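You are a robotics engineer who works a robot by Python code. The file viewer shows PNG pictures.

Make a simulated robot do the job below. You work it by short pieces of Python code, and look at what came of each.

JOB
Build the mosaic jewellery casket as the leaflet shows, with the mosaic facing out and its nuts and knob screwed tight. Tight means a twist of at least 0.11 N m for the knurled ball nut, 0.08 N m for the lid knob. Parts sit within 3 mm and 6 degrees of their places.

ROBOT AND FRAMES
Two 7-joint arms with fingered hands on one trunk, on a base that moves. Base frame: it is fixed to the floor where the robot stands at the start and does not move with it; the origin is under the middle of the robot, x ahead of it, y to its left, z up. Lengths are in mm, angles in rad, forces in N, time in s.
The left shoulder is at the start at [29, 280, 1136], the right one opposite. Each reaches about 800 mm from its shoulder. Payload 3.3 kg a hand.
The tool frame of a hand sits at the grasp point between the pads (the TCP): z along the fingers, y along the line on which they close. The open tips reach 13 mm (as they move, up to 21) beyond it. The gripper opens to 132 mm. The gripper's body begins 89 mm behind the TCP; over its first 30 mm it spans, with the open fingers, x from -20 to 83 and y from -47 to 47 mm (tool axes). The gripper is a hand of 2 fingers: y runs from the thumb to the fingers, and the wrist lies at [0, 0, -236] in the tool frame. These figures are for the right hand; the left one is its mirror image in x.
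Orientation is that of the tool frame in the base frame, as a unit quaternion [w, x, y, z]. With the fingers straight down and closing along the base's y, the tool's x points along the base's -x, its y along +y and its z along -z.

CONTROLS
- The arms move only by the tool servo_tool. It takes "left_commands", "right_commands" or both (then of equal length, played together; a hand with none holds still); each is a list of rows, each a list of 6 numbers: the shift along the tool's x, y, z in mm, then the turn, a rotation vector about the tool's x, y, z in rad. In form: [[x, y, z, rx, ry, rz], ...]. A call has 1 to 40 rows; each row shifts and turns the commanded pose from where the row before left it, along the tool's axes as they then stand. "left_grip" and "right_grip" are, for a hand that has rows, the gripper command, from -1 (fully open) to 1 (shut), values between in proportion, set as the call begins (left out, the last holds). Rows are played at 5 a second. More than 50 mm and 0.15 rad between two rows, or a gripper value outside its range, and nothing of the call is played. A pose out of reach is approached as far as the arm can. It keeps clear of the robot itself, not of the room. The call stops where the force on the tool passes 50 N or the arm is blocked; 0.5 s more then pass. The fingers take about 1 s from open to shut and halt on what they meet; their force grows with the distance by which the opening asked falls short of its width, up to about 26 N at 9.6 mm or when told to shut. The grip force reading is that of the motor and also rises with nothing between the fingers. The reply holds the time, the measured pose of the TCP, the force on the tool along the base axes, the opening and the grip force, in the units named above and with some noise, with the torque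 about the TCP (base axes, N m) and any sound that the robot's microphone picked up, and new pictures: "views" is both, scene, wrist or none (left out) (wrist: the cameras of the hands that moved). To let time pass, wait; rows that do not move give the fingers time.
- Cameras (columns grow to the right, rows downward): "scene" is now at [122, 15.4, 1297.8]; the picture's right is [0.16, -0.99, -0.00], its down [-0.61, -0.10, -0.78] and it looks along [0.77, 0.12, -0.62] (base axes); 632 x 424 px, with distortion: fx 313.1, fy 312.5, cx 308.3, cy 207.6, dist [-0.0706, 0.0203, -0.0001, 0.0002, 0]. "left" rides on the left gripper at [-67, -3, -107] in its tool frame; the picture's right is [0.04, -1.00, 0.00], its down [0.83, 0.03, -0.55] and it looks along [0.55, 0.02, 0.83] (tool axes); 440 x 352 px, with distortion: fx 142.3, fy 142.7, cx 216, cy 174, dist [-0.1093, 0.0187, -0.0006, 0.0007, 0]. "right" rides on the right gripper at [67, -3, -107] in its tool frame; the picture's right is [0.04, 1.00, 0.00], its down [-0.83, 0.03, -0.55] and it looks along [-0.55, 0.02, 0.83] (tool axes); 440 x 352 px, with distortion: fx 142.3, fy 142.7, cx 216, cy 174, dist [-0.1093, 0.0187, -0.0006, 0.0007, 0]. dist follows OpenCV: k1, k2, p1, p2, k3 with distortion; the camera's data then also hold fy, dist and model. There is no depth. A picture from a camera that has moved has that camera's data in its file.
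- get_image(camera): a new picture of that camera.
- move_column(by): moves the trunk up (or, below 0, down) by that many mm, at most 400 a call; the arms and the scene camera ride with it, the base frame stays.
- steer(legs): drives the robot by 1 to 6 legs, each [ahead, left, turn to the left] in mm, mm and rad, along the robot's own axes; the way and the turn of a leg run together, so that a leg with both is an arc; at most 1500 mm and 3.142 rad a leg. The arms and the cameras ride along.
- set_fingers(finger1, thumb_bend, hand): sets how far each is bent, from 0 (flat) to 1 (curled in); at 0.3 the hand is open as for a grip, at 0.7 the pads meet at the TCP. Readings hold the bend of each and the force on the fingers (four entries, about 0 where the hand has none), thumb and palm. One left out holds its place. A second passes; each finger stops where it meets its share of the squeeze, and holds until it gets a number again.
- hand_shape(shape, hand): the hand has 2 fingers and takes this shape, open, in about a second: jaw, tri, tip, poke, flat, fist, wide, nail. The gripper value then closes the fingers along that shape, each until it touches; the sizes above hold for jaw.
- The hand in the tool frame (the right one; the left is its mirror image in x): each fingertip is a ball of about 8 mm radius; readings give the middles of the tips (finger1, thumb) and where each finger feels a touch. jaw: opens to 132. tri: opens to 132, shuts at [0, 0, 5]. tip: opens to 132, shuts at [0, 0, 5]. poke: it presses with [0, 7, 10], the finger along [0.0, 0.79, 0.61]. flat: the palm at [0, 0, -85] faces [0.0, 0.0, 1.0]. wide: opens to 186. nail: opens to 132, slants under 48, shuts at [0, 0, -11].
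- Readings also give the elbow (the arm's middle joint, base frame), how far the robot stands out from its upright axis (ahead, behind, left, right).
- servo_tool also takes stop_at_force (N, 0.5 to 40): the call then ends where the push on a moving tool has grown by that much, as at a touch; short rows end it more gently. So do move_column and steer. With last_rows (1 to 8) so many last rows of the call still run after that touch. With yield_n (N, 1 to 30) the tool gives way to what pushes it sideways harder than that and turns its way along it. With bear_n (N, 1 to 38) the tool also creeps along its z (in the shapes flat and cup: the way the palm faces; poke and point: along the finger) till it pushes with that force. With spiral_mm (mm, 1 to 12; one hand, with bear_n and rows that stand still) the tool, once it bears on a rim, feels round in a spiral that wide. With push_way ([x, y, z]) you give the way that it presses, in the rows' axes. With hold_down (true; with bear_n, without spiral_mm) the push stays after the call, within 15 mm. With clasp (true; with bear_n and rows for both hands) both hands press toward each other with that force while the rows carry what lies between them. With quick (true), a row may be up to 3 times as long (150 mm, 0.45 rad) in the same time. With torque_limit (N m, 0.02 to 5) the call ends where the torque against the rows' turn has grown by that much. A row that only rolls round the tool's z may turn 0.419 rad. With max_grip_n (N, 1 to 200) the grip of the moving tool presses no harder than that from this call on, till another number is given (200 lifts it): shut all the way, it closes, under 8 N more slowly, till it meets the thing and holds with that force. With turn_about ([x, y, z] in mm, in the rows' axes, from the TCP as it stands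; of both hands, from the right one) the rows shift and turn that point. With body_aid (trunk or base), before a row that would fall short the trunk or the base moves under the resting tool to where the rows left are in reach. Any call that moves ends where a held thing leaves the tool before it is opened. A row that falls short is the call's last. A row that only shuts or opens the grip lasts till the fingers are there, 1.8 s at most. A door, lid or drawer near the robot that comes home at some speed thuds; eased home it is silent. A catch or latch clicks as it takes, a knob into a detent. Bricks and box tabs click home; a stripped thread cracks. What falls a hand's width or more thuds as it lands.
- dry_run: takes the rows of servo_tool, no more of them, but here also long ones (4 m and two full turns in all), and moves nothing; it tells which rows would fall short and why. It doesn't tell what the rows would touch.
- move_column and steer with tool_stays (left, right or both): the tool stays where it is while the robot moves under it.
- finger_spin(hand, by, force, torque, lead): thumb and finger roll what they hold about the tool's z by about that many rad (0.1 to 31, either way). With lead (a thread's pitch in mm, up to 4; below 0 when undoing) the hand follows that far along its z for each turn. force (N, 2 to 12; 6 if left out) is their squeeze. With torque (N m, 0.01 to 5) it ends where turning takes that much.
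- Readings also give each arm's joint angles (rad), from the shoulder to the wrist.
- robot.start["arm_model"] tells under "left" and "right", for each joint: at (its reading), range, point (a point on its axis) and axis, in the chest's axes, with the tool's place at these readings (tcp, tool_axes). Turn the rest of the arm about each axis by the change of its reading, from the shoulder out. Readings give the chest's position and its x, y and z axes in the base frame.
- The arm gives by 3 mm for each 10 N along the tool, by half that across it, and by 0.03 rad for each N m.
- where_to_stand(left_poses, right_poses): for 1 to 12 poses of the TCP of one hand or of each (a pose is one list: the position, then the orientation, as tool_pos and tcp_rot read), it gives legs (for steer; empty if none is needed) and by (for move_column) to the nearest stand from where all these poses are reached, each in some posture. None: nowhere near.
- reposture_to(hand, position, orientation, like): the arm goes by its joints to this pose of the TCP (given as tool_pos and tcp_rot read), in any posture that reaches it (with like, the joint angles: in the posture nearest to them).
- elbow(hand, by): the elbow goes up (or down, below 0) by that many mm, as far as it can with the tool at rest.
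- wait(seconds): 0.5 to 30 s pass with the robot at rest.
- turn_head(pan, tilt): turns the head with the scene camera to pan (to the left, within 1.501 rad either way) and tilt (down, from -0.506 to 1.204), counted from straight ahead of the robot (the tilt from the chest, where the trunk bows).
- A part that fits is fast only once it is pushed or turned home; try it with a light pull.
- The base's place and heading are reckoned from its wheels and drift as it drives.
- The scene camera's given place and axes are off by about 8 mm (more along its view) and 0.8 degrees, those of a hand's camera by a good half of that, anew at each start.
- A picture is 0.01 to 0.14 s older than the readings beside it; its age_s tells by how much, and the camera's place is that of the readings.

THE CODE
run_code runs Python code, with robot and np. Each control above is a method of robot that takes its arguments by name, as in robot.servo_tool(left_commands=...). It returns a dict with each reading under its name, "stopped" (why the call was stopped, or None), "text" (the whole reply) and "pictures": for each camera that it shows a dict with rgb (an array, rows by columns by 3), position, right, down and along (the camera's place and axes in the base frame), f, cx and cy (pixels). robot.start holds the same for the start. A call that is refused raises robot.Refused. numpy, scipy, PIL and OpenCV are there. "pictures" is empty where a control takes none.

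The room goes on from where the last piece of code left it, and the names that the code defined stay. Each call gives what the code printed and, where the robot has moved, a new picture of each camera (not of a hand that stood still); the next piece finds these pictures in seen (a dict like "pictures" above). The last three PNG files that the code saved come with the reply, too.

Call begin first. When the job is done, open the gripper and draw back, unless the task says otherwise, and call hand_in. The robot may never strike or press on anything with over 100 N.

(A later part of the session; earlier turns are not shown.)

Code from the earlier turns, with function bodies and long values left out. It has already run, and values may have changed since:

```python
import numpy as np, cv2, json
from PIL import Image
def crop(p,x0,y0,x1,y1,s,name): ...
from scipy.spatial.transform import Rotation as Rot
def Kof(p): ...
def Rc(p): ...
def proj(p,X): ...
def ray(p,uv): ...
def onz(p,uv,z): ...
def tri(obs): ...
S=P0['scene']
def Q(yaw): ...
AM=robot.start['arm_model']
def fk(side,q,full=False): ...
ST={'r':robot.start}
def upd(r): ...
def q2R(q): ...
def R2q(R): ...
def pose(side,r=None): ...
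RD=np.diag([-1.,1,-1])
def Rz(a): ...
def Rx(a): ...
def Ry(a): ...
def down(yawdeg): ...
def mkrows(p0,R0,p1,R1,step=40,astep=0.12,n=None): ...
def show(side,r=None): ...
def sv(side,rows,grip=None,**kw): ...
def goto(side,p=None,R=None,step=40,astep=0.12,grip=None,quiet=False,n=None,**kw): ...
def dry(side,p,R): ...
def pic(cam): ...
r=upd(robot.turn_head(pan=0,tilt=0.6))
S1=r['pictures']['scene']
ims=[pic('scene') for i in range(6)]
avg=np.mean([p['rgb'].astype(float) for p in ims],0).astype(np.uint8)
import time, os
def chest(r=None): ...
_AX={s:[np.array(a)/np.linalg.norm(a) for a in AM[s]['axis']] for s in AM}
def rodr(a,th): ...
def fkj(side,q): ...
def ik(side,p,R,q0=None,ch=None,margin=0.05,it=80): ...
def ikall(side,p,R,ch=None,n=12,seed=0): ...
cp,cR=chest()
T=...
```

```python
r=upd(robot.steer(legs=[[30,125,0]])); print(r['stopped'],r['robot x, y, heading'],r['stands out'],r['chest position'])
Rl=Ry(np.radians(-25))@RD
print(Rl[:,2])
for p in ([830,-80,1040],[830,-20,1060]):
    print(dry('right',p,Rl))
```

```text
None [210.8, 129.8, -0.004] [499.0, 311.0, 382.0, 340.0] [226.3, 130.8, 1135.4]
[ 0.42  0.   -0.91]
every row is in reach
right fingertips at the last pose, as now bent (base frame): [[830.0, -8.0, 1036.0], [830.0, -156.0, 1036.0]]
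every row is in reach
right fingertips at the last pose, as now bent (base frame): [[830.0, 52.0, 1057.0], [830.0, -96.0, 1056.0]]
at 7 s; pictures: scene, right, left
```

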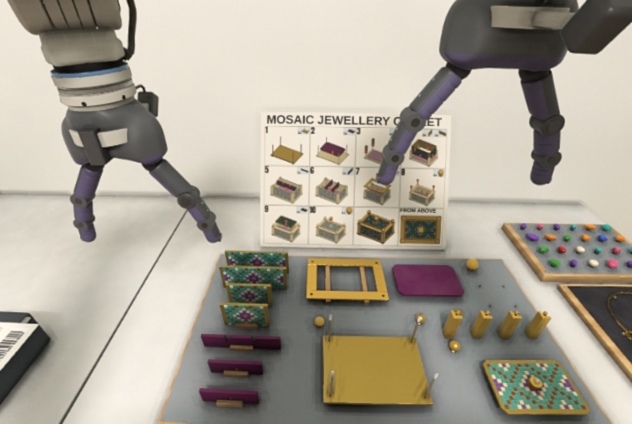

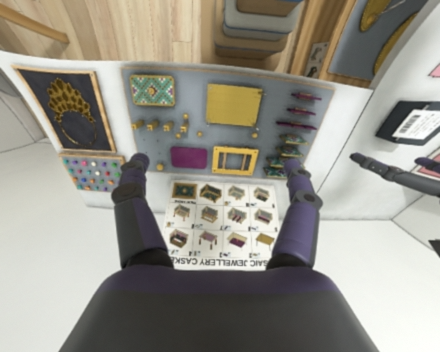

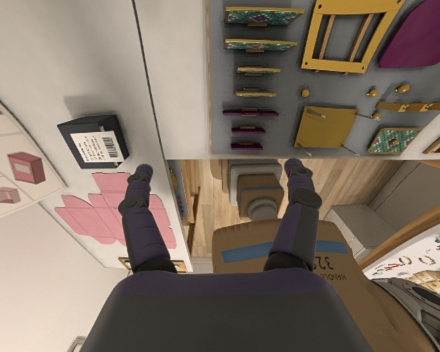

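```python
CAL=[]
def cpic(cam):
    robot.wait(seconds=0.5); p=pic(cam); CAL.append((cam,p)); return p
Rl=Ry(np.radians(-35))@RD
print(dry('right',[880,-40,1040],Rl))
goto('right',[700,-60,1100],Ry(np.radians(-15))@RD)
cpic('right')
goto('right',[870,-60,1040],Rl)
p=cpic('right')
Image.fromarray(cv2.resize(np.ascontiguousarray(p['rgb'][::-1,::-1]),None,fx=3.5,fy=3.5,interpolation=cv2.INTER_CUBIC)).save('a.png')
print(p['read']['right_joint angles'],p['position'],p['read']['text'])
```

```text
every row is in reach
right fingertips at the last pose, as now bent (base frame): [[881.0, 32.0, 1037.0], [881.0, -116.0, 1037.0]]
t=8.7 right p=[ 698.6  -63.  1099.5] ypr=[ -0.02 -14.82   0.12] F=[-0.7, -0.3, -0.5] M=[0.0, 0.01, 0.0] gap=131.6 gf=0.0 stop=None
t=10.8 right p=[ 868.6  -58.  1040.6] ypr=[  0.13 -35.02  -0.04] F=[-0.1, -0.2, 0.4] M=[0.06, 0.01, -0.02] gap=131.6 gf=0.0 stop=None
Traceback (most recent call last):
  File "code11", line 12, in <module>
    print(p['read']['right_joint angles'],p['position'],p['read']['text'])
          ~~~~~~~~~^^^^^^^^^^^^^^^^^^^^^^
KeyError: 'right_joint angles'
at 11 s; pictures: scene, right, a.png
```

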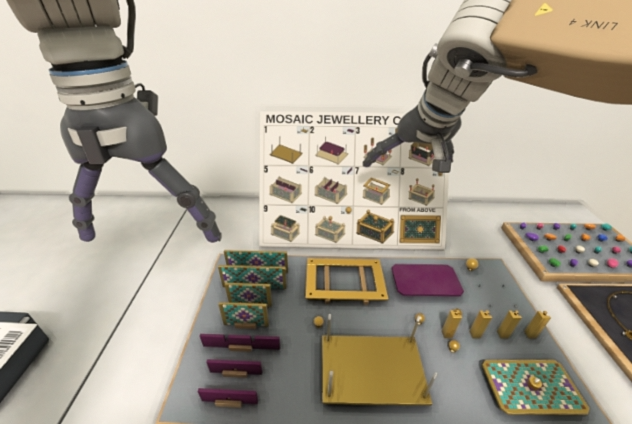

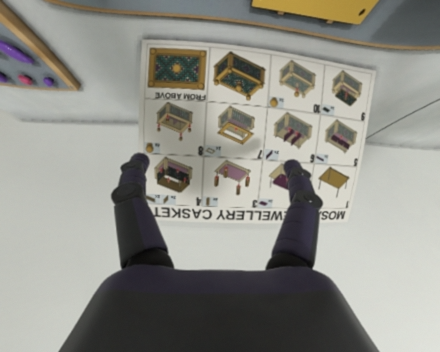

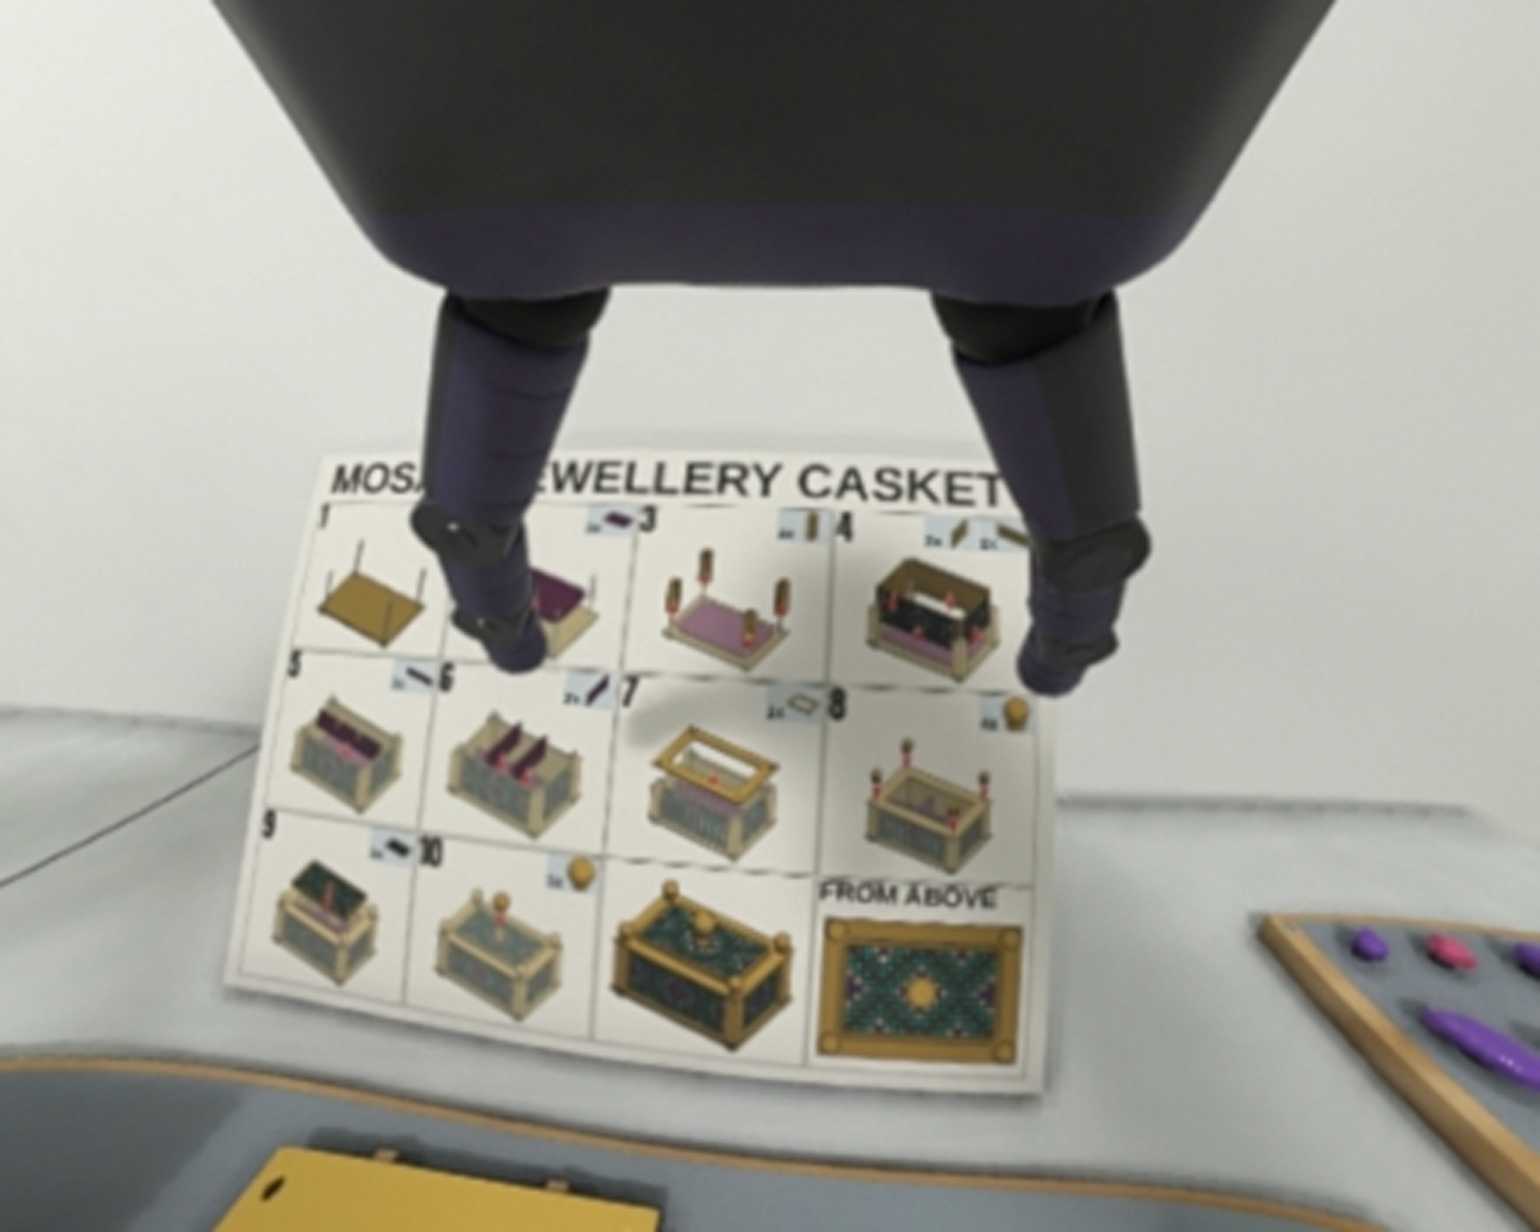

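```python
print(p['read'].keys(), p.keys()); print(p['read']['text'])
def rest(s=0.5): return upd(robot.wait(seconds=s))
def cpic(cam,s=0.5):
    r=rest(s); p=pic(cam); p['read']={k:v for k,v in r.items() if k!='pictures'}; CAL.append((cam,p)); return p
for i in range(5):
    p=cpic('right'); r=p['read']; print(r['right_tool_pos'],r['right_tcp_rot'],p['position'],p['along']*1000,r['robot x, y, heading'],r['chest position'])
for i in range(4):
    p=cpic('scene'); print(p['position'],p['along']*1000,p['right']*1000)
```

```text
dict_keys(['stopped', 'text', 'taken']) dict_keys(['position', 'right', 'down', 'along', 'f', 'cx', 'cy', 'fy', 'dist', 'model', 'age_s', 'rgb', 'read'])
taken
[869.0, -58.0, 1040.2] [0.302, -0.001, 0.953, 0.001] [ 754.3  -61.1 1088.4] [ 931.5   24.9 -363. ] [210.8, 129.4, -0.004] [227.2, 130.4, 1134.2]
[869.0, -58.0, 1040.2] [0.302, -0.002, 0.953, 0.001] [ 754.3  -61.1 1088.4] [ 931.4   24.9 -363. ] [210.8, 129.4, -0.004] [227.2, 130.4, 1134.2]
[869.0, -58.0, 1040.2] [0.302, -0.002, 0.953, 0.001] [ 754.3  -61.1 1088.4] [ 931.4   24.9 -363. ] [210.8, 129.4, -0.004] [227.2, 130.4, 1134.2]
[869.0, -58.0, 1040.2] [0.302, -0.002, 0.953, 0.001] [ 754.3  -61.1 1088.4] [ 931.4   24.9 -363. ] [210.8, 129.4, -0.004] [227.2, 130.4, 1134.2]
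[869.0, -58.0, 1040.2] [0.302, -0.002, 0.953, 0.001] [ 754.3  -61.1 1088.4] [ 931.4   24.9 -363. ] [210.8, 129.4, -0.004] [227.2, 130.4, 1134.2]
[ 339.3  128.4 1303. ] [ 823.    -2.8 -568.1] [   -3.3 -1000.      0.1]
[ 339.3  128.4 1303. ] [ 823.    -2.8 -568.1] [   -3.3 -1000.      0.1]
[ 339.3  128.4 1303. ] [ 823.    -2.8 -568.1] [   -3.3 -1000.      0.1]
[ 339.3  128.4 1303. ] [ 823.    -2.8 -568.1] [   -3.3 -1000.      0.1]
at 16 s; pictures: scene
```

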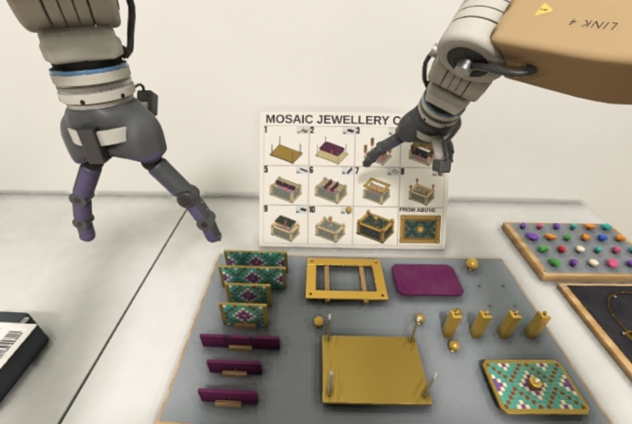

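```python
def big(p,name,s=3,flip=False):
    im=p['rgb'][::-1,::-1] if flip else p['rgb']
    Image.fromarray(cv2.resize(np.ascontiguousarray(im),None,fx=s,fy=s,interpolation=cv2.INTER_CUBIC)).save(name)
def montage(ps,name,cols=3,s=1.0):
    ims=[cv2.resize(p['rgb'] if isinstance(p,dict) else p,None,fx=s,fy=s,interpolation=cv2.INTER_CUBIC) for p in ps]
    h=max(i.shape[0] for i in ims); w=max(i.shape[1] for i in ims); rows=(len(ims)+cols-1)//cols
    M=np.zeros((rows*h,cols*w,3),np.uint8)
    for k,i in enumerate(ims): M[(k//cols)*h:(k//cols)*h+i.shape[0],(k%cols)*w:(k%cols)*w+i.shape[1]]=i
    Image.fromarray(M).save(name)
CAL=[c for c in CAL if 'right_tool_pos' in c[1]['read']][:1]+[CAL[-1]]
ps=[]
for pos,R in [([760,-90,980],Ry(np.radians(-10))@RD),([680,-170,965],down(0)),([600,-200,950],down(0)),([570,-200,930],down(40)),([560,-200,930],down(90)),([560,-180,940],down(135)),([560,-180,945],down(180)),([600,-100,970],down(180)),([590,10,960],down(90))]:
    t=dry('right',pos,R)
    if not t.startswith('every'): print(pos,t); continue
    goto('right',pos,R); ps.append(cpic('right'))
montage(ps,'a.png',3,1.25)
```

```text
t=17.3 right p=[761.  -90.7 981.2] ypr=[ -0.24 -10.1    0.14] F=[-0.2, 0.1, -0.3] M=[-0.01, -0.02, 0.01] gap=131.6 gf=0.1 stop=None
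t=18.9 right p=[ 680.7 -170.6  965.5] ypr=[-0.11 -0.34  0.11] F=[-0.8, -0.6, -0.3] M=[0.06, -0.01, -0.03] gap=131.6 gf=0.0 stop=None
t=20.4 right p=[ 598.1 -201.6  948.1] ypr=[ 0.23 -0.11 -0.  ] F=[-0.4, 0.7, -1.4] M=[0.02, -0.01, 0.01] gap=131.6 gf=0.0 stop=None
t=23.3 right p=[ 570.7 -198.4  930.6] ypr=[39.73  0.18  0.19] F=[-0.2, 0.0, 0.1] M=[0.0, -0.03, 0.02] gap=131.6 gf=0.1 stop=None
t=25.7 right p=[ 559.6 -200.2  929.6] ypr=[90.4  -0.49 -0.  ] F=[-0.2, 0.3, 0.7] M=[-0.02, 0.0, -0.02] gap=131.6 gf=0.0 stop=None
t=27.9 right p=[ 560.5 -180.1  941.3] ypr=[134.97   0.19   0.17] F=[-0.5, 0.6, -0.5] M=[-0.01, 0.01, 0.0] gap=131.6 gf=0.1 stop=None
t=30.1 right p=[ 561.1 -180.1  944.4] ypr=[179.66   0.11  -0.11] F=[0.3, 0.0, 0.4] M=[0.02, 0.0, -0.02] gap=131.6 gf=0.0 stop=None
t=32.2 right p=[598.3 -98.3 968.8] ypr=[-179.89   -0.11    0.23] F=[0.0, 0.2, 0.4] M=[-0.02, 0.01, 0.01] gap=131.6 gf=0.0 stop=None
t=36.0 right p=[589.    8.7 961.1] ypr=[90.16  0.08 -0.24] F=[-0.5, 0.9, -0.7] M=[-0.01, -0.01, 0.02] gap=131.6 gf=0.1 stop=None
at 36 s; pictures: scene, right, a.png
```

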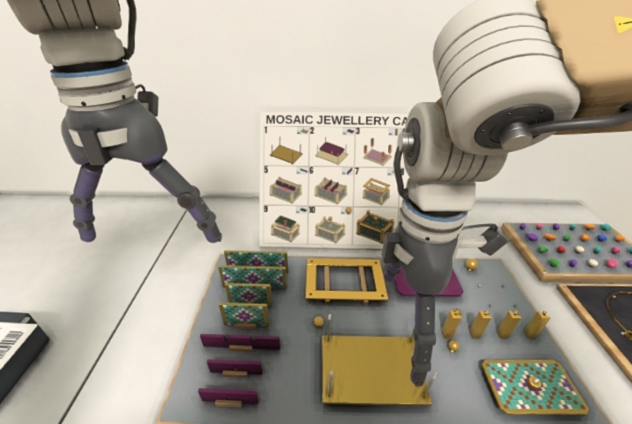

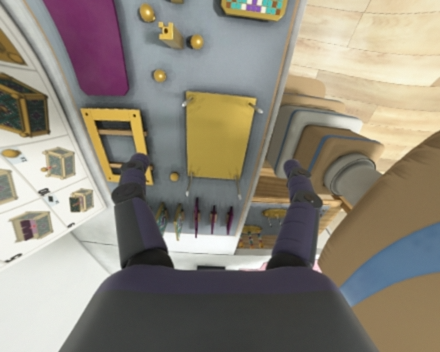

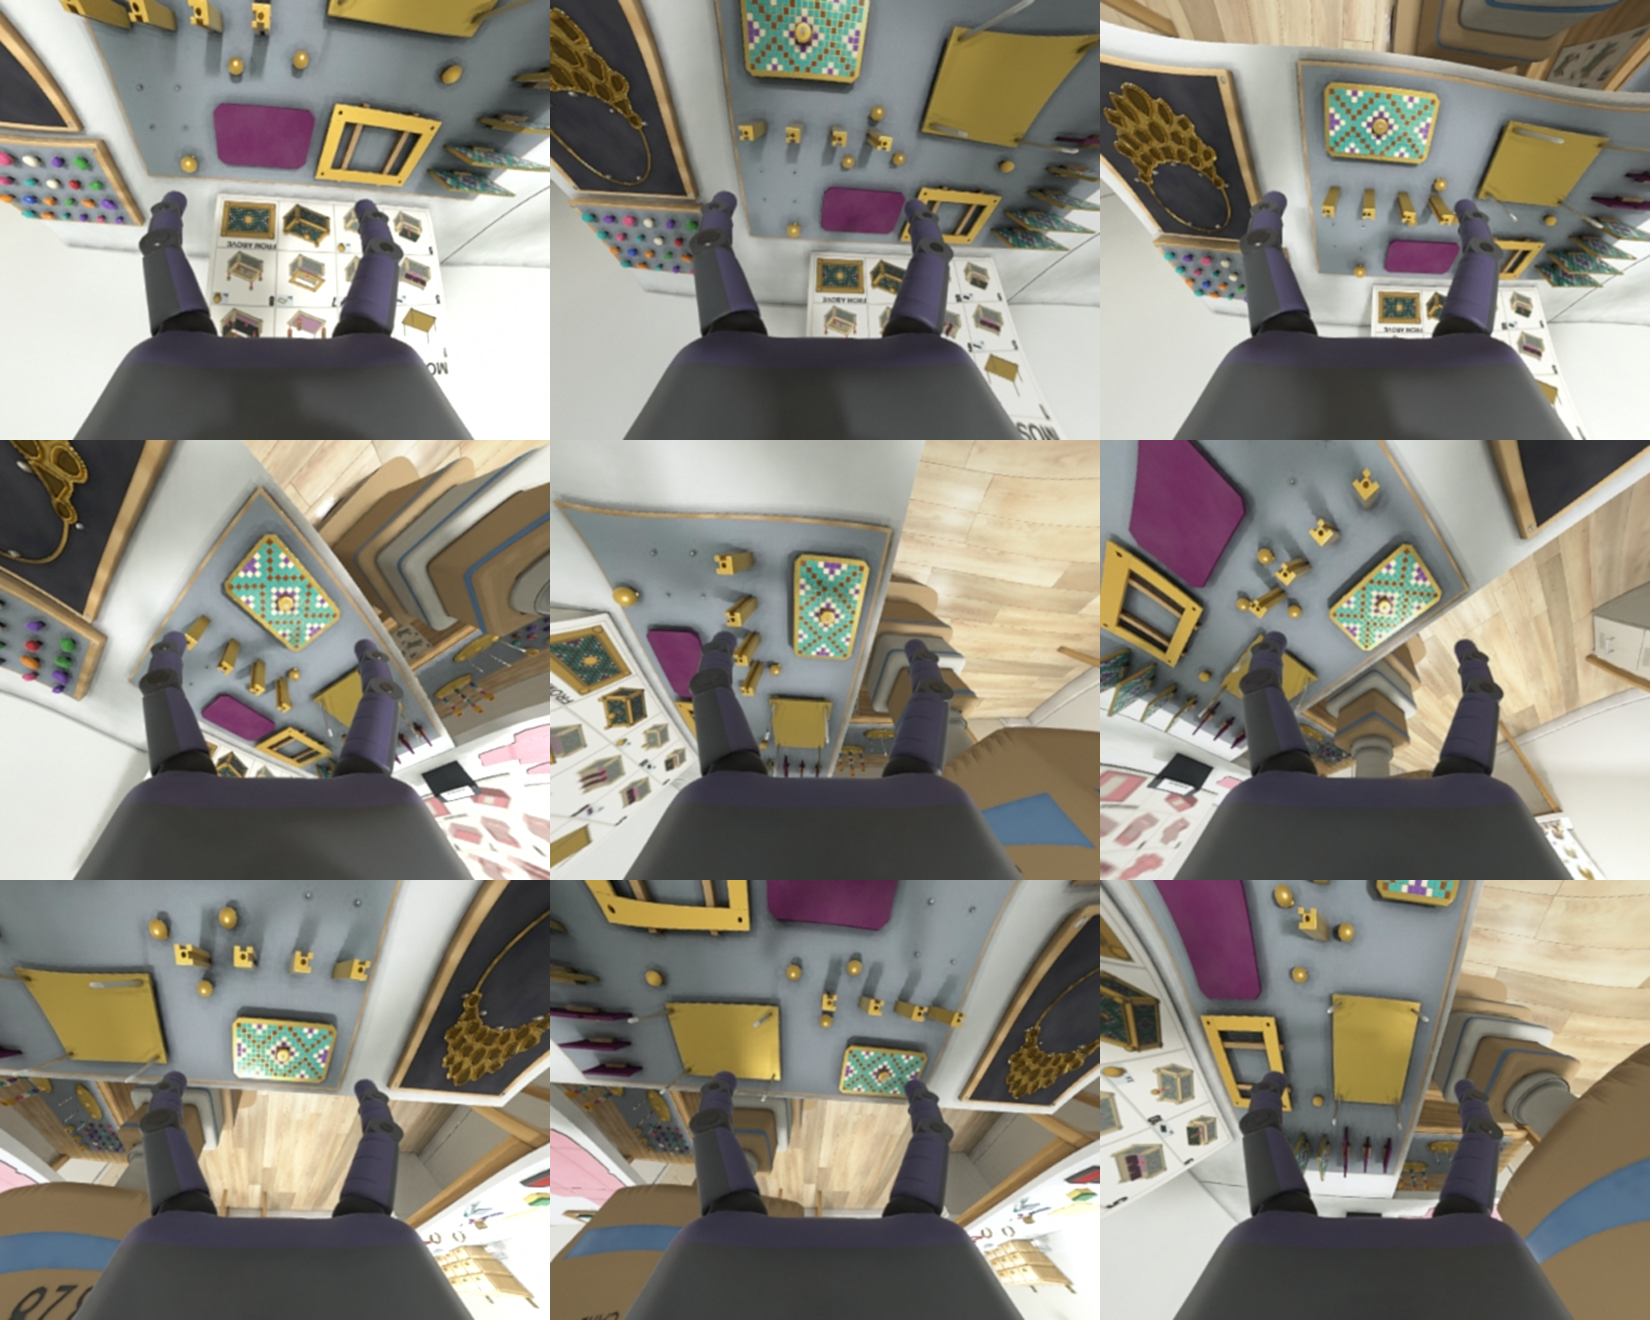

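```python
ps=[]
for pos,R in [([640,-10,960],down(45)),([690,-30,965],down(0)),([600,-40,960],down(-45)),([580,-190,935],Rx(0.3)@down(-45)),([640,-200,945],Ry(-0.35)@down(0)),([600,-220,1040],down(20))]:
    t=dry('right',pos,R)
    if not t.startswith('every'): print(pos,t); continue
    goto('right',pos,R,quiet=True); ps.append(cpic('right'))
for pos,R in [([600,240,980],down(0)),([620,220,970],down(45)),([650,200,970],down(90)),([680,200,975],down(135)),([690,230,975],down(180)),([760,180,990],Ry(-0.4)@down(180)),([620,120,990],Rx(-0.4)@down(135)),([600,130,970],Rx(-0.4)@down(90)),([560,240,960],down(180))]:
    t=dry('left',pos,R)
    if not t.startswith('every'): print(pos,t); continue
    goto('left',pos,R,quiet=True); ps.append(cpic('left'))
montage(ps,'a.png',4,1.0); print(len(ps))
```

```text
15
at 75 s; pictures: scene, right, left, a.png
```

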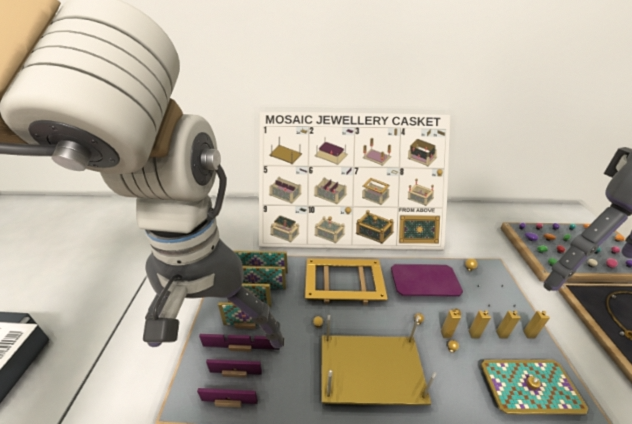

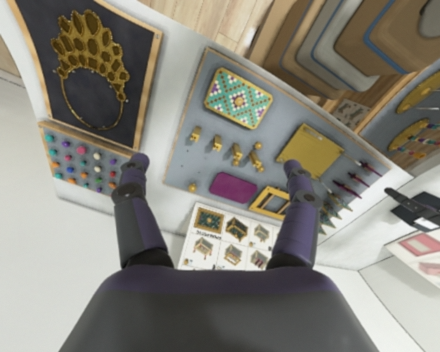

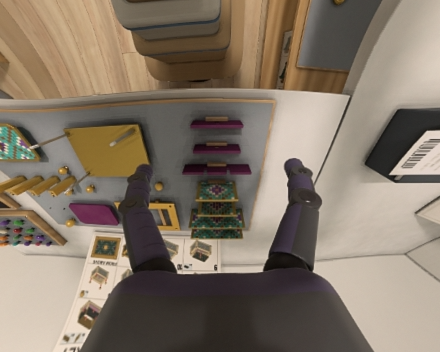

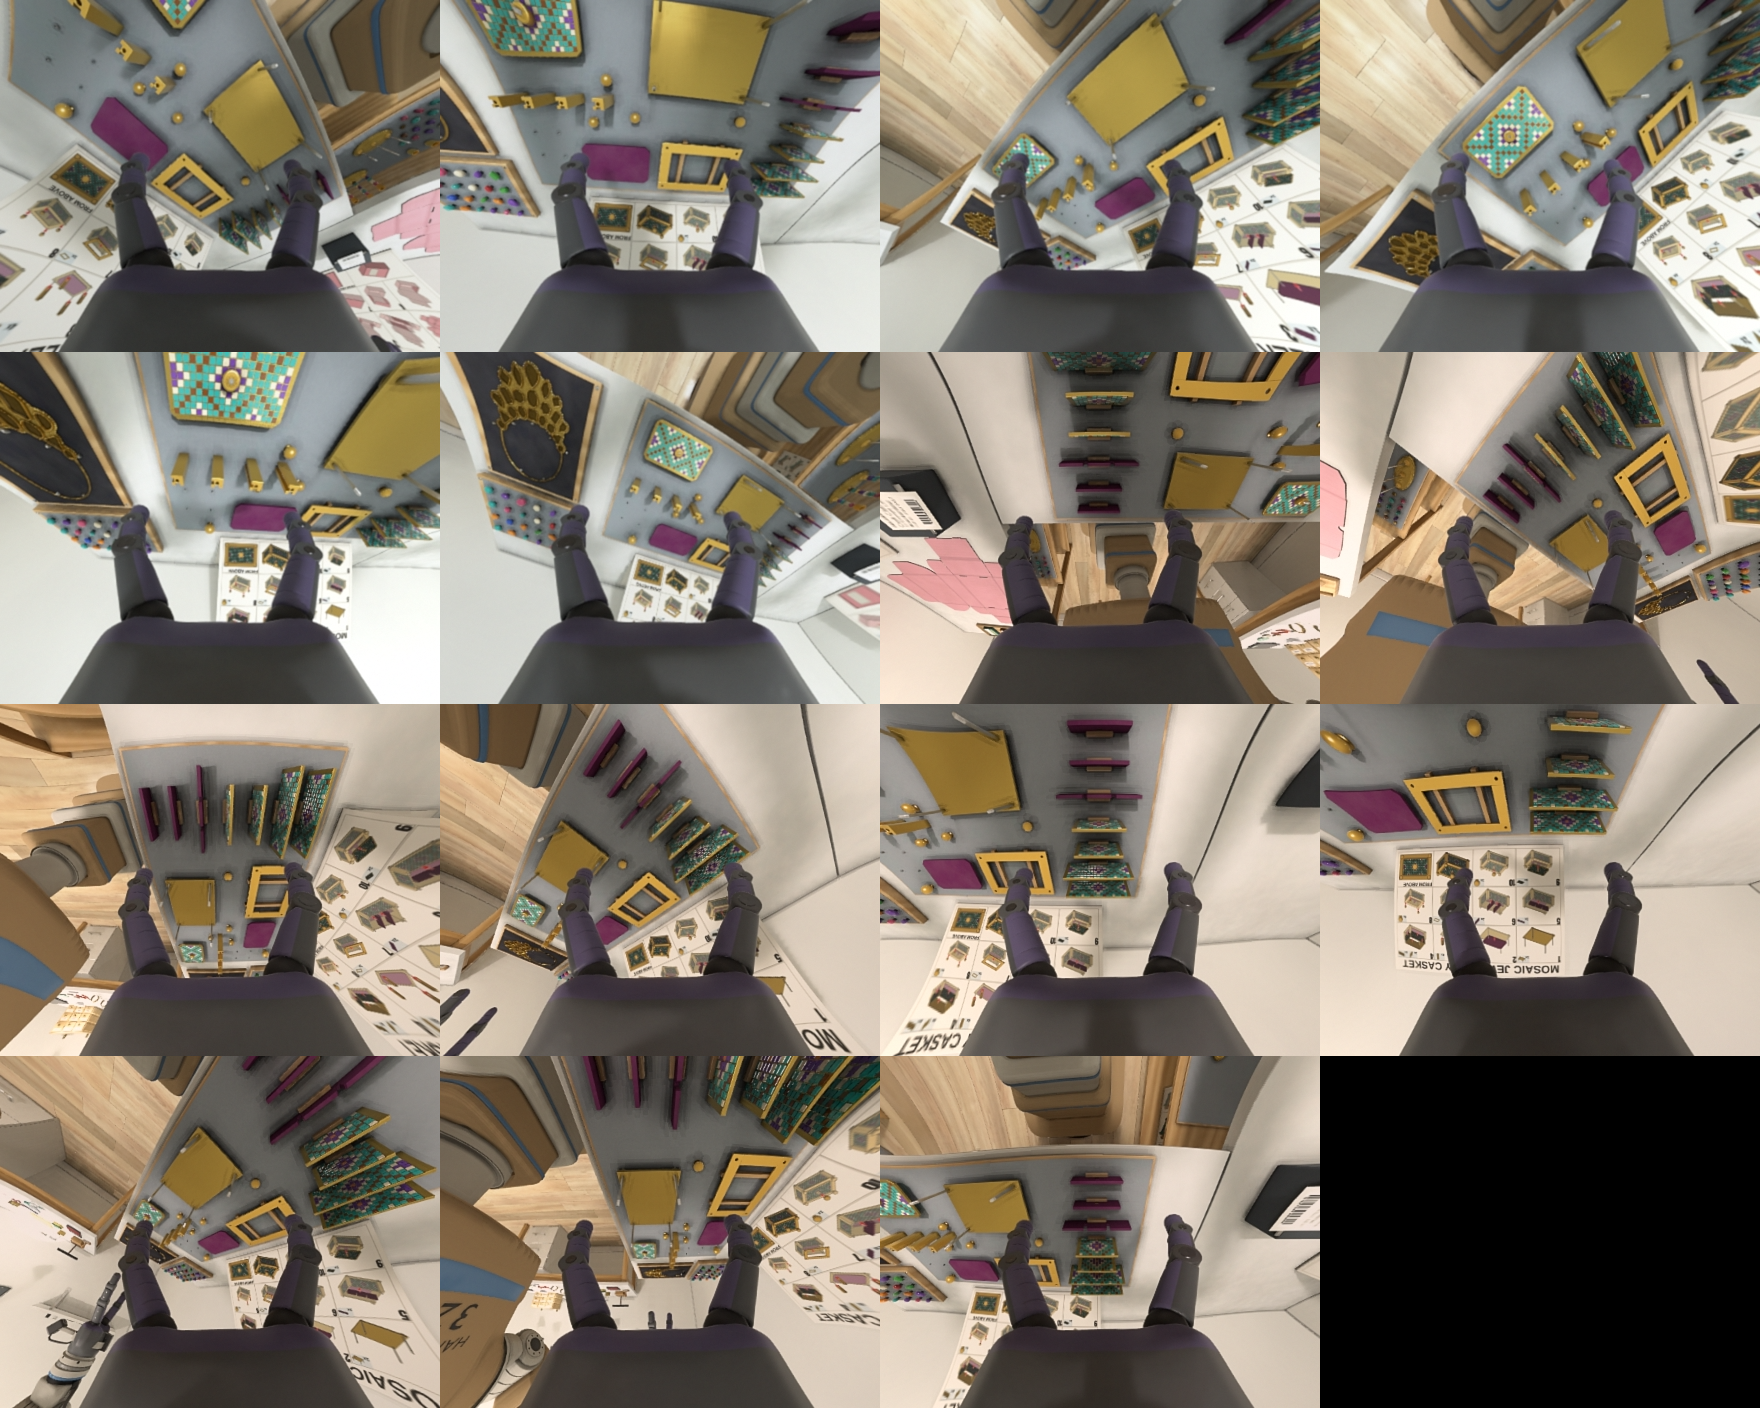

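```python
goto('left',[560,330,1060],down(135),quiet=True)
for pan,tilt in [(0,0.6),(-0.25,0.8),(-0.4,0.6),(0.1,0.85)]:
    upd(robot.turn_head(pan=pan,tilt=tilt)); cpic('scene')
for c,p in CAL: print(c,p['read']['robot x, y, heading'],p['read']['chest position'],p['read']['chest axes'][0])
CORR={'left':np.zeros(6),'right':np.zeros(6),'scene':np.zeros(6)}
def corr(cam,p,c=None,extra=None):
    c=CORR[cam] if c is None else c
    R=Rc(p); U,_,Vt=np.linalg.svd(R); R=U@Vt
    pos=np.array(p['position'])+R.T@c[:3]; R2=Rot.from_rotvec(c[3:]).as_matrix().T@R
    if extra is not None:
        pos=pos+extra[:3]; R2=R2@Rot.from_rotvec(extra[3:]).as_matrix().T
    q=dict(p); q['position']=pos; q['right'],q['down'],q['along']=R2; q['cam']=cam; return q
def sample(p,X,u,v,hu,hv,res,gray=False):
    a=np.arange(-hu,hu+1e-6,res); b=np.arange(-hv,hv+1e-6,res); A,B=np.meshgrid(a,b)
    P=np.array(X,float)+A[...,None]*np.array(u,float)+B[...,None]*np.array(v,float)
    P=P.reshape(-1,3); uv=proj(p,P).reshape(len(b),len(a),2).astype(np.float32)
    c=(P-p['position'])@Rc(p).T; ok=((c[:,2]>10)&(np.hypot(c[:,0],c[:,1])<2.6*c[:,2])).reshape(len(b),len(a))
    H,W=p['rgb'].shape[:2]; ok&=(uv[...,0]>1)&(uv[...,0]<W-2)&(uv[...,1]>1)&(uv[...,1]<H-2)
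    im=cv2.remap(p['rgb'],uv[...,0],uv[...,1],cv2.INTER_CUBIC); im[~ok]=0
    return im,ok
def ortho(p,cx,cy,z,hx,hy,res=0.25):
    return sample(p,[cx,cy,z],[0,-1,0],[-1,0,0],hy,hx,res)[0]
montage([ortho(corr(c,p),660,20,846,200,330,1.5) for c,p in CAL],'a.png',4,1.0)
```

```text
right [210.8, 129.4, -0.004] [227.2, 130.4, 1134.2] [0.9988, -0.0026, -0.0495]
scene [210.8, 129.4, -0.004] [227.2, 130.4, 1134.2] [0.9988, -0.0026, -0.0495]
right [210.8, 129.4, -0.004] [227.1, 130.2, 1134.2] [0.9988, -0.0026, -0.0494]
right [210.8, 129.4, -0.005] [226.4, 128.9, 1135.4] [0.9988, -0.0027, -0.0491]
right [210.8, 129.4, -0.005] [225.6, 127.4, 1136.3] [0.9988, -0.0026, -0.0487]
right [210.8, 129.4, -0.004] [226.2, 127.4, 1136.2] [0.9988, -0.0026, -0.0484]
right [210.8, 129.4, -0.004] [226.8, 127.7, 1137.3] [0.9988, -0.0026, -0.0481]
right [210.8, 129.4, -0.004] [226.1, 128.1, 1135.5] [0.9988, -0.0026, -0.0484]
right [210.8, 129.4, -0.004] [224.0, 128.1, 1136.5] [0.9988, -0.0026, -0.0482]
right [210.8, 129.4, -0.004] [226.5, 128.2, 1136.9] [0.9988, -0.0026, -0.0484]
right [210.8, 129.4, -0.004] [224.5, 128.8, 1135.8] [0.9988, -0.0026, -0.0486]
right [210.8, 129.4, -0.004] [227.0, 127.9, 1136.5] [0.9988, -0.0026, -0.0484]
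right [210.8, 129.4, -0.004] [226.4, 128.7, 1134.9] [0.9988, -0.0026, -0.0493]
right [210.8, 129.4, -0.004] [227.1, 129.8, 1137.1] [0.9988, -0.0026, -0.0485]
right [210.8, 129.4, -0.004] [226.5, 126.9, 1136.4] [0.9988, -0.0025, -0.0482]
right [210.8, 129.4, -0.004] [226.5, 127.2, 1136.6] [0.9988, -0.0026, -0.0482]
right [210.8, 129.4, -0.004] [226.5, 127.4, 1136.6] [0.9988, -0.0025, -0.0482]
left [210.8, 129.4, -0.004] [226.6, 127.1, 1136.3] [0.9988, -0.0025, -0.0483]
left [210.8, 129.4, -0.004] [226.7, 126.9, 1136.8] [0.9988, -0.0025, -0.0483]
left [210.8, 129.4, -0.004] [226.8, 126.7, 1136.6] [0.9988, -0.0025, -0.0484]
left [210.8, 129.4, -0.004] [226.3, 127.2, 1134.8] [0.9988, -0.0025, -0.0492]
left [210.8, 129.4, -0.004] [226.3, 127.4, 1135.0] [0.9988, -0.0025, -0.0492]
left [210.8, 129.4, -0.004] [226.3, 127.2, 1135.0] [0.9988, -0.0025, -0.0492]
left [210.8, 129.4, -0.004] [225.8, 127.1, 1136.6] [0.9988, -0.0025, -0.0482]
left [210.8, 129.4, -0.004] [225.8, 127.2, 1136.6] [0.9988, -0.0025, -0.0482]
left [210.8, 129.4, -0.004] [226.1, 127.7, 1136.7] [0.9988, -0.0025, -0.0484]
scene [210.8, 129.4, -0.004] [224.8, 128.8, 1138.3] [0.9988, -0.0026, -0.048]
scene [210.8, 129.4, -0.004] [224.8, 128.8, 1138.3] [0.9988, -0.0026, -0.048]
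scene [210.8, 129.4, -0.004] [224.8, 128.8, 1138.3] [0.9988, -0.0026, -0.048]
scene [210.8, 129.4, -0.004] [224.8, 128.8, 1138.3] [0.9988, -0.0026, -0.048]
at 83 s; pictures: scene, left
```

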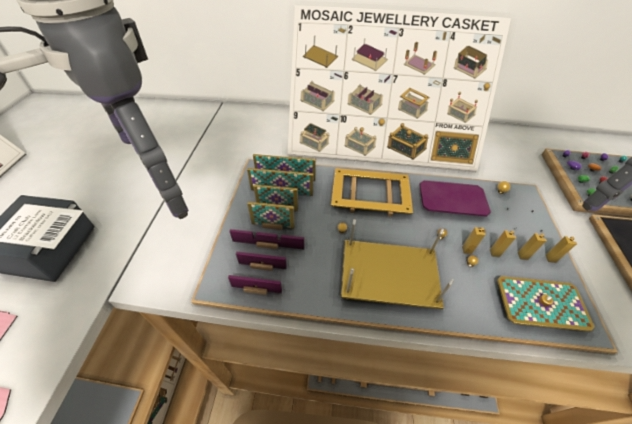

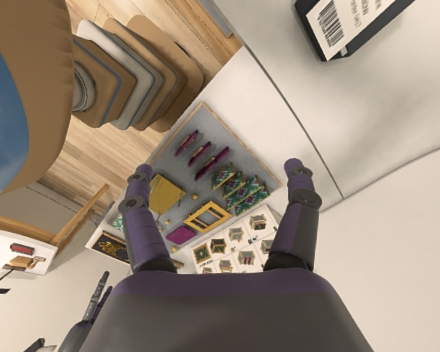

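View /workdir/runs/start0/a.png

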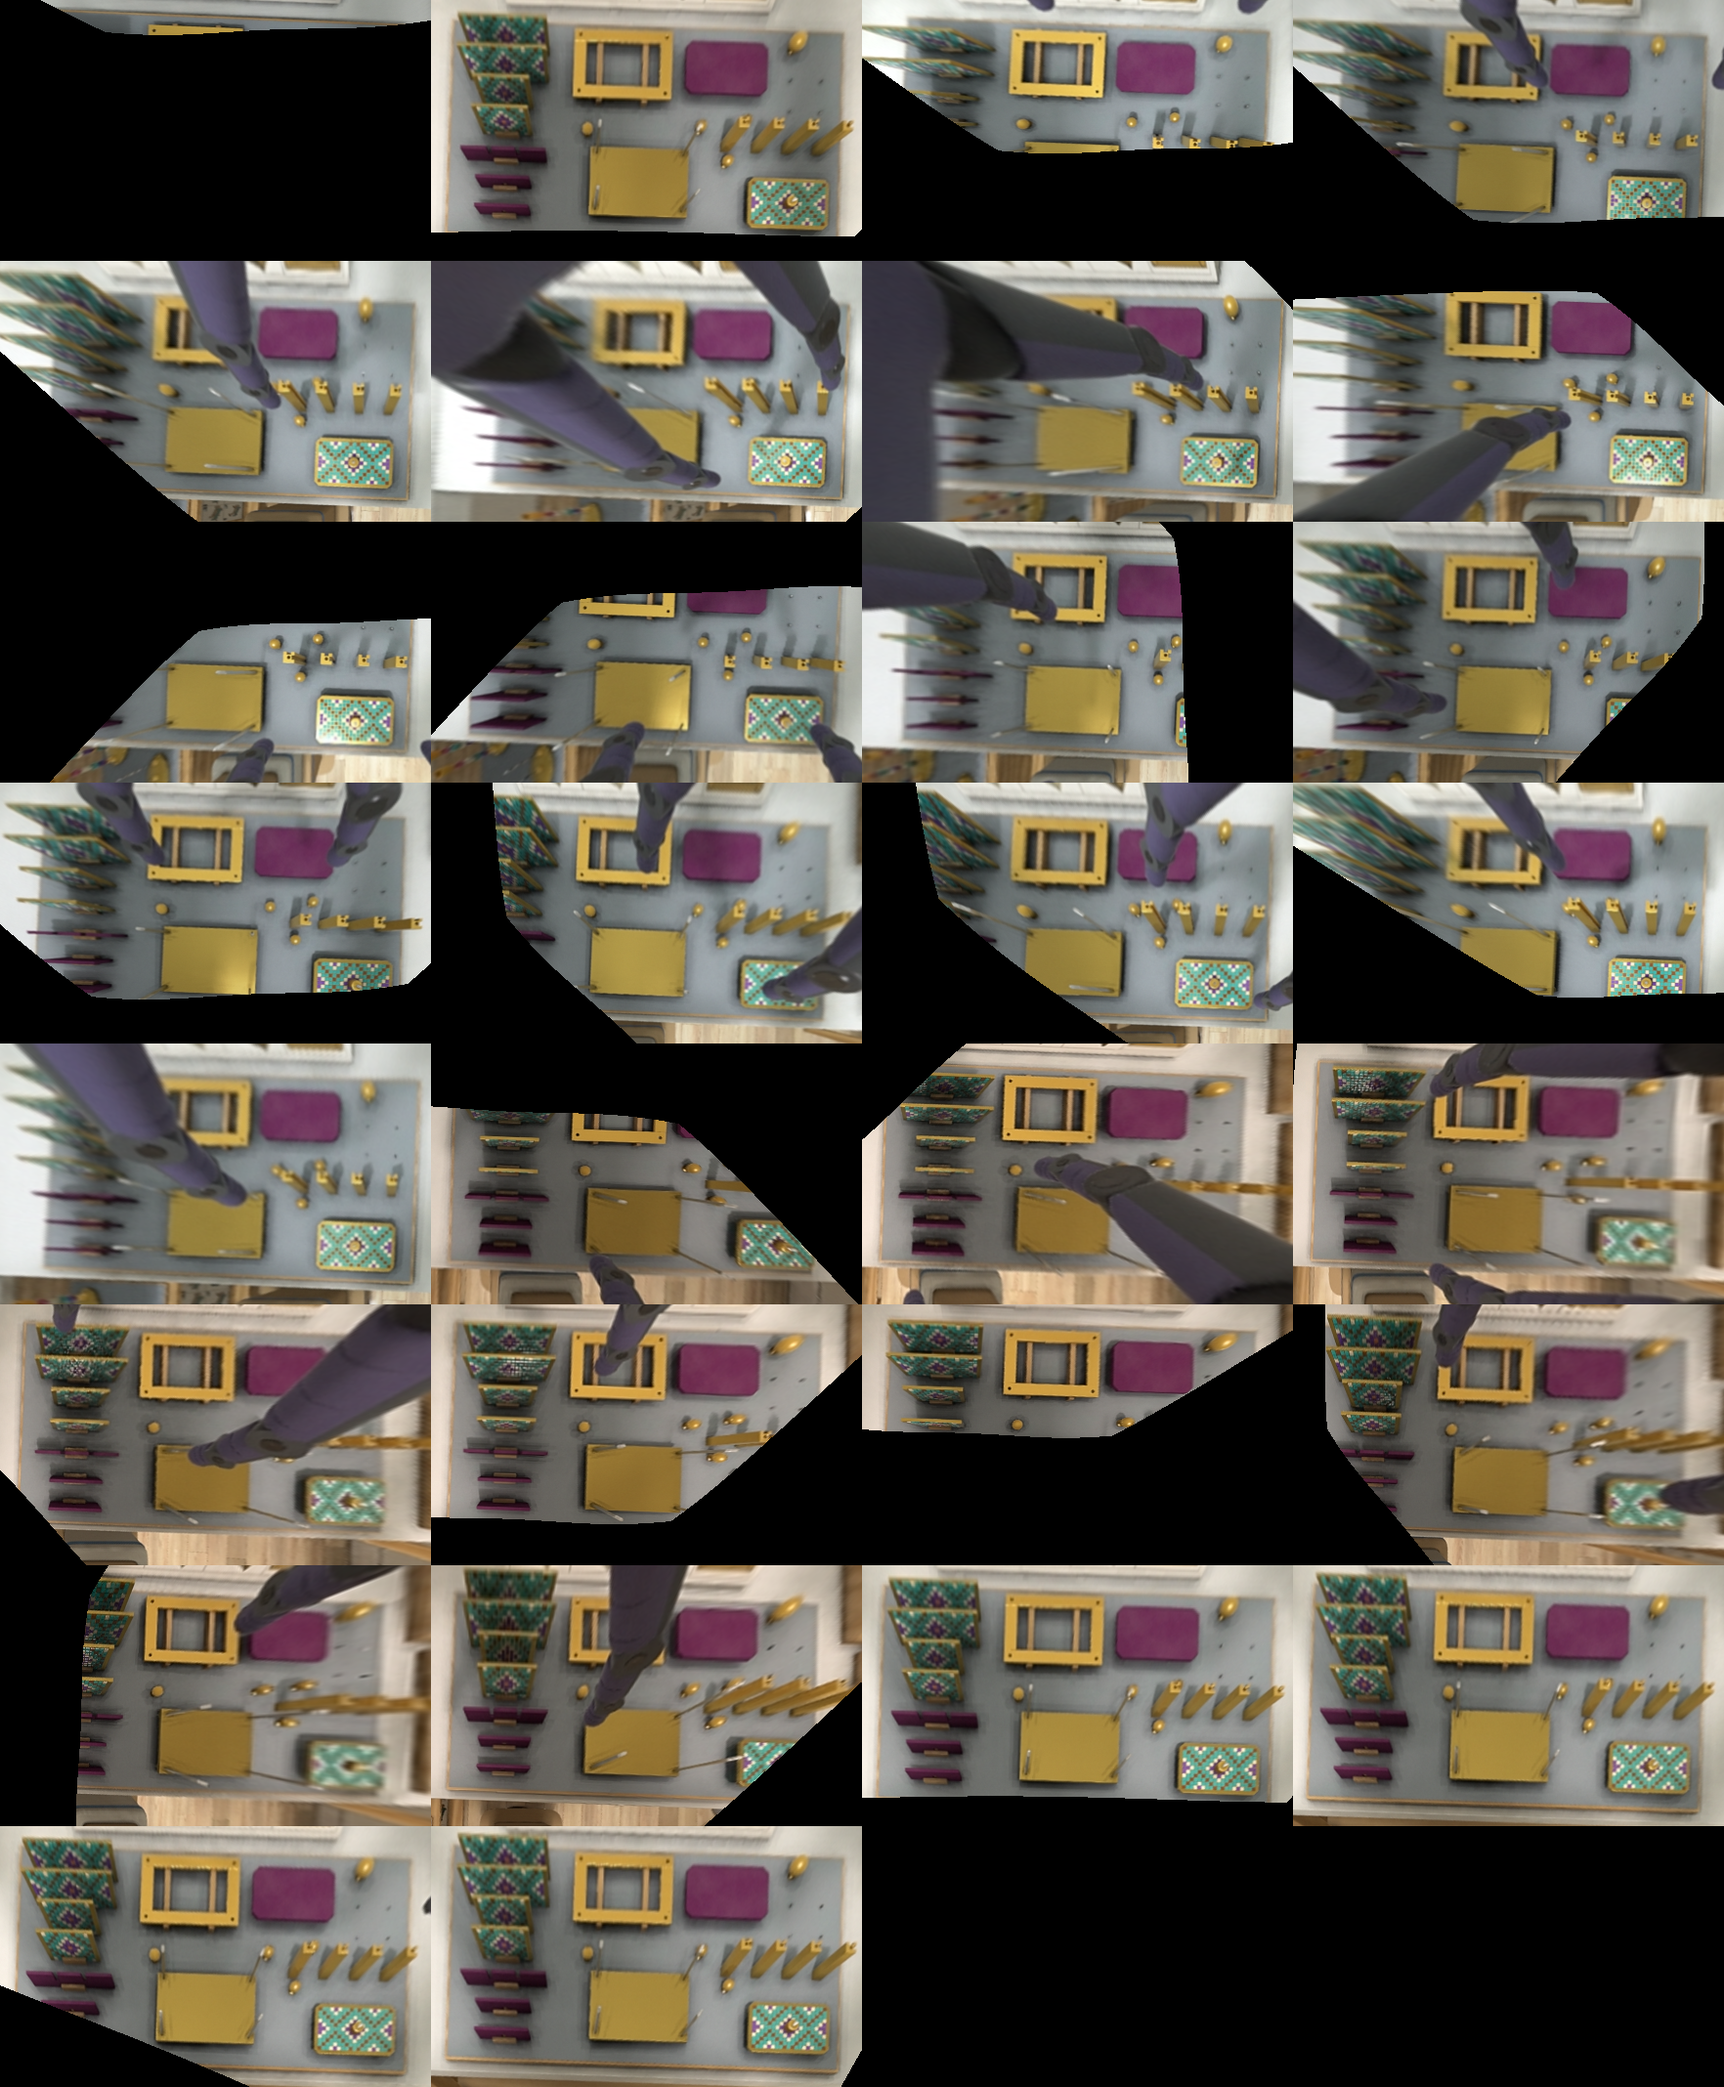

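```python
# mask of own hand (open jaw) in hand pictures
def handmask(cam):
    m=np.zeros((352,440),np.uint8)
    cv2.fillPoly(m,[np.array([(128,150),(152,150),(152,200),(178,266),(264,266),(284,200),(280,155),(305,155),(324,198),(318,266),(345,285),(385,352),(55,352),(100,275),(116,262),(108,192)])],1)
    return m
HM=handmask('right')
def feat_im(im): 
    f=im.astype(np.float32); return f/ (cv2.GaussianBlur(f,(0,0),30).mean((0,1))+1)
def pixsize(p,X,u,v):
    a=proj(p,[X,X+u,X+v]); J=np.array([a[1]-a[0],a[2]-a[0]]); s=np.linalg.svd(J)[1]; return 1/s[0],1/s[1]
def match(ref,refps,p,X,u,v,h,res,srch,usemask=True):
    im,ok=sample(p,X,u,v,h+srch,h+srch,res)
    k=int(round(srch/res))
    if not ok[k:-k,k:-k].all(): return None
    if usemask and p['cam']!='scene':
        q=proj(p,[X+a*h*u+b*h*v for a in(-1,0,1) for b in(-1,0,1)]).round().astype(int)
        if HM[q[:,1].clip(0,351),q[:,0].clip(0,439)].any(): return None
    ps=pixsize(p,X,u,v)
    if ps[1]>h/2.5 or ps[1]/ps[0]>3: return None
    sg=0.6*np.sqrt(max(0,np.mean(ps)**2-refps**2))/res
    t=ref.astype(np.float32)
    if sg>0.3: t=cv2.GaussianBlur(t,(0,0),sg)
    f=im.astype(np.float32)
    c=np.mean([cv2.matchTemplate(np.ascontiguousarray(f[...,i]),np.ascontiguousarray(t[...,i]),cv2.TM_CCOEFF_NORMED) for i in range(3)],0)
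    j,i=np.unravel_index(c.argmax(),c.shape)
    if not(0<i<c.shape[1]-1 and 0<j<c.shape[0]-1): return None
    di=0.5*(c[j,i-1]-c[j,i+1])/(c[j,i-1]-2*c[j,i]+c[j,i+1]); dj=0.5*(c[j-1,i]-c[j+1,i])/(c[j-1,i]-2*c[j,i]+c[j+1,i])
    Y=X+((i+di)*res-srch)*u+((j+dj)*res-srch)*v
    return proj(p,Y)[0],float(c[j,i]),Y
def grid_ortho(p,cx,cy,z,hx,hy,res=0.25,g=10):
    im=ortho(p,cx,cy,z,hx,hy,res).copy()
    for x in np.arange(np.ceil((cx-hx)/g)*g,cx+hx+.1,g):
        r=int(round((cx+hx-x)/res)); cv2.line(im,(0,r),(8,r),(255,0,0),1); cv2.putText(im,str(int(x)),(10,r+4),0,0.38,(255,0,0),1)
    for y in np.arange(np.ceil((cy-hy)/g)*g,cy+hy+.1,g):
        c=int(round((cy+hy-y)/res)); cv2.line(im,(c,0),(c,8),(255,0,0),1); cv2.putText(im,str(int(y)),(c-14,20),0,0.35,(255,0,0),1)
    return im
Image.fromarray(grid_ortho(corr(*CAL[2]),750,-50,848,80,200,0.3,20)).save('a.png')
Image.fromarray(grid_ortho(corr(*CAL[7]),590,-180,848,110,110,0.3,20)).save('b.png')
p=corr(*CAL[0]); LU=np.array([-0.04,-1,0]);LU/=np.linalg.norm(LU); LV=np.array([-164.,6.5,-256]);LV/=np.linalg.norm(LV)
Image.fromarray(sample(p,[948,22,960],LU,LV,230,170,0.6)[0]).save('c.png')
```

```text
at 83 s; pictures: a.png, b.png, c.png
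```

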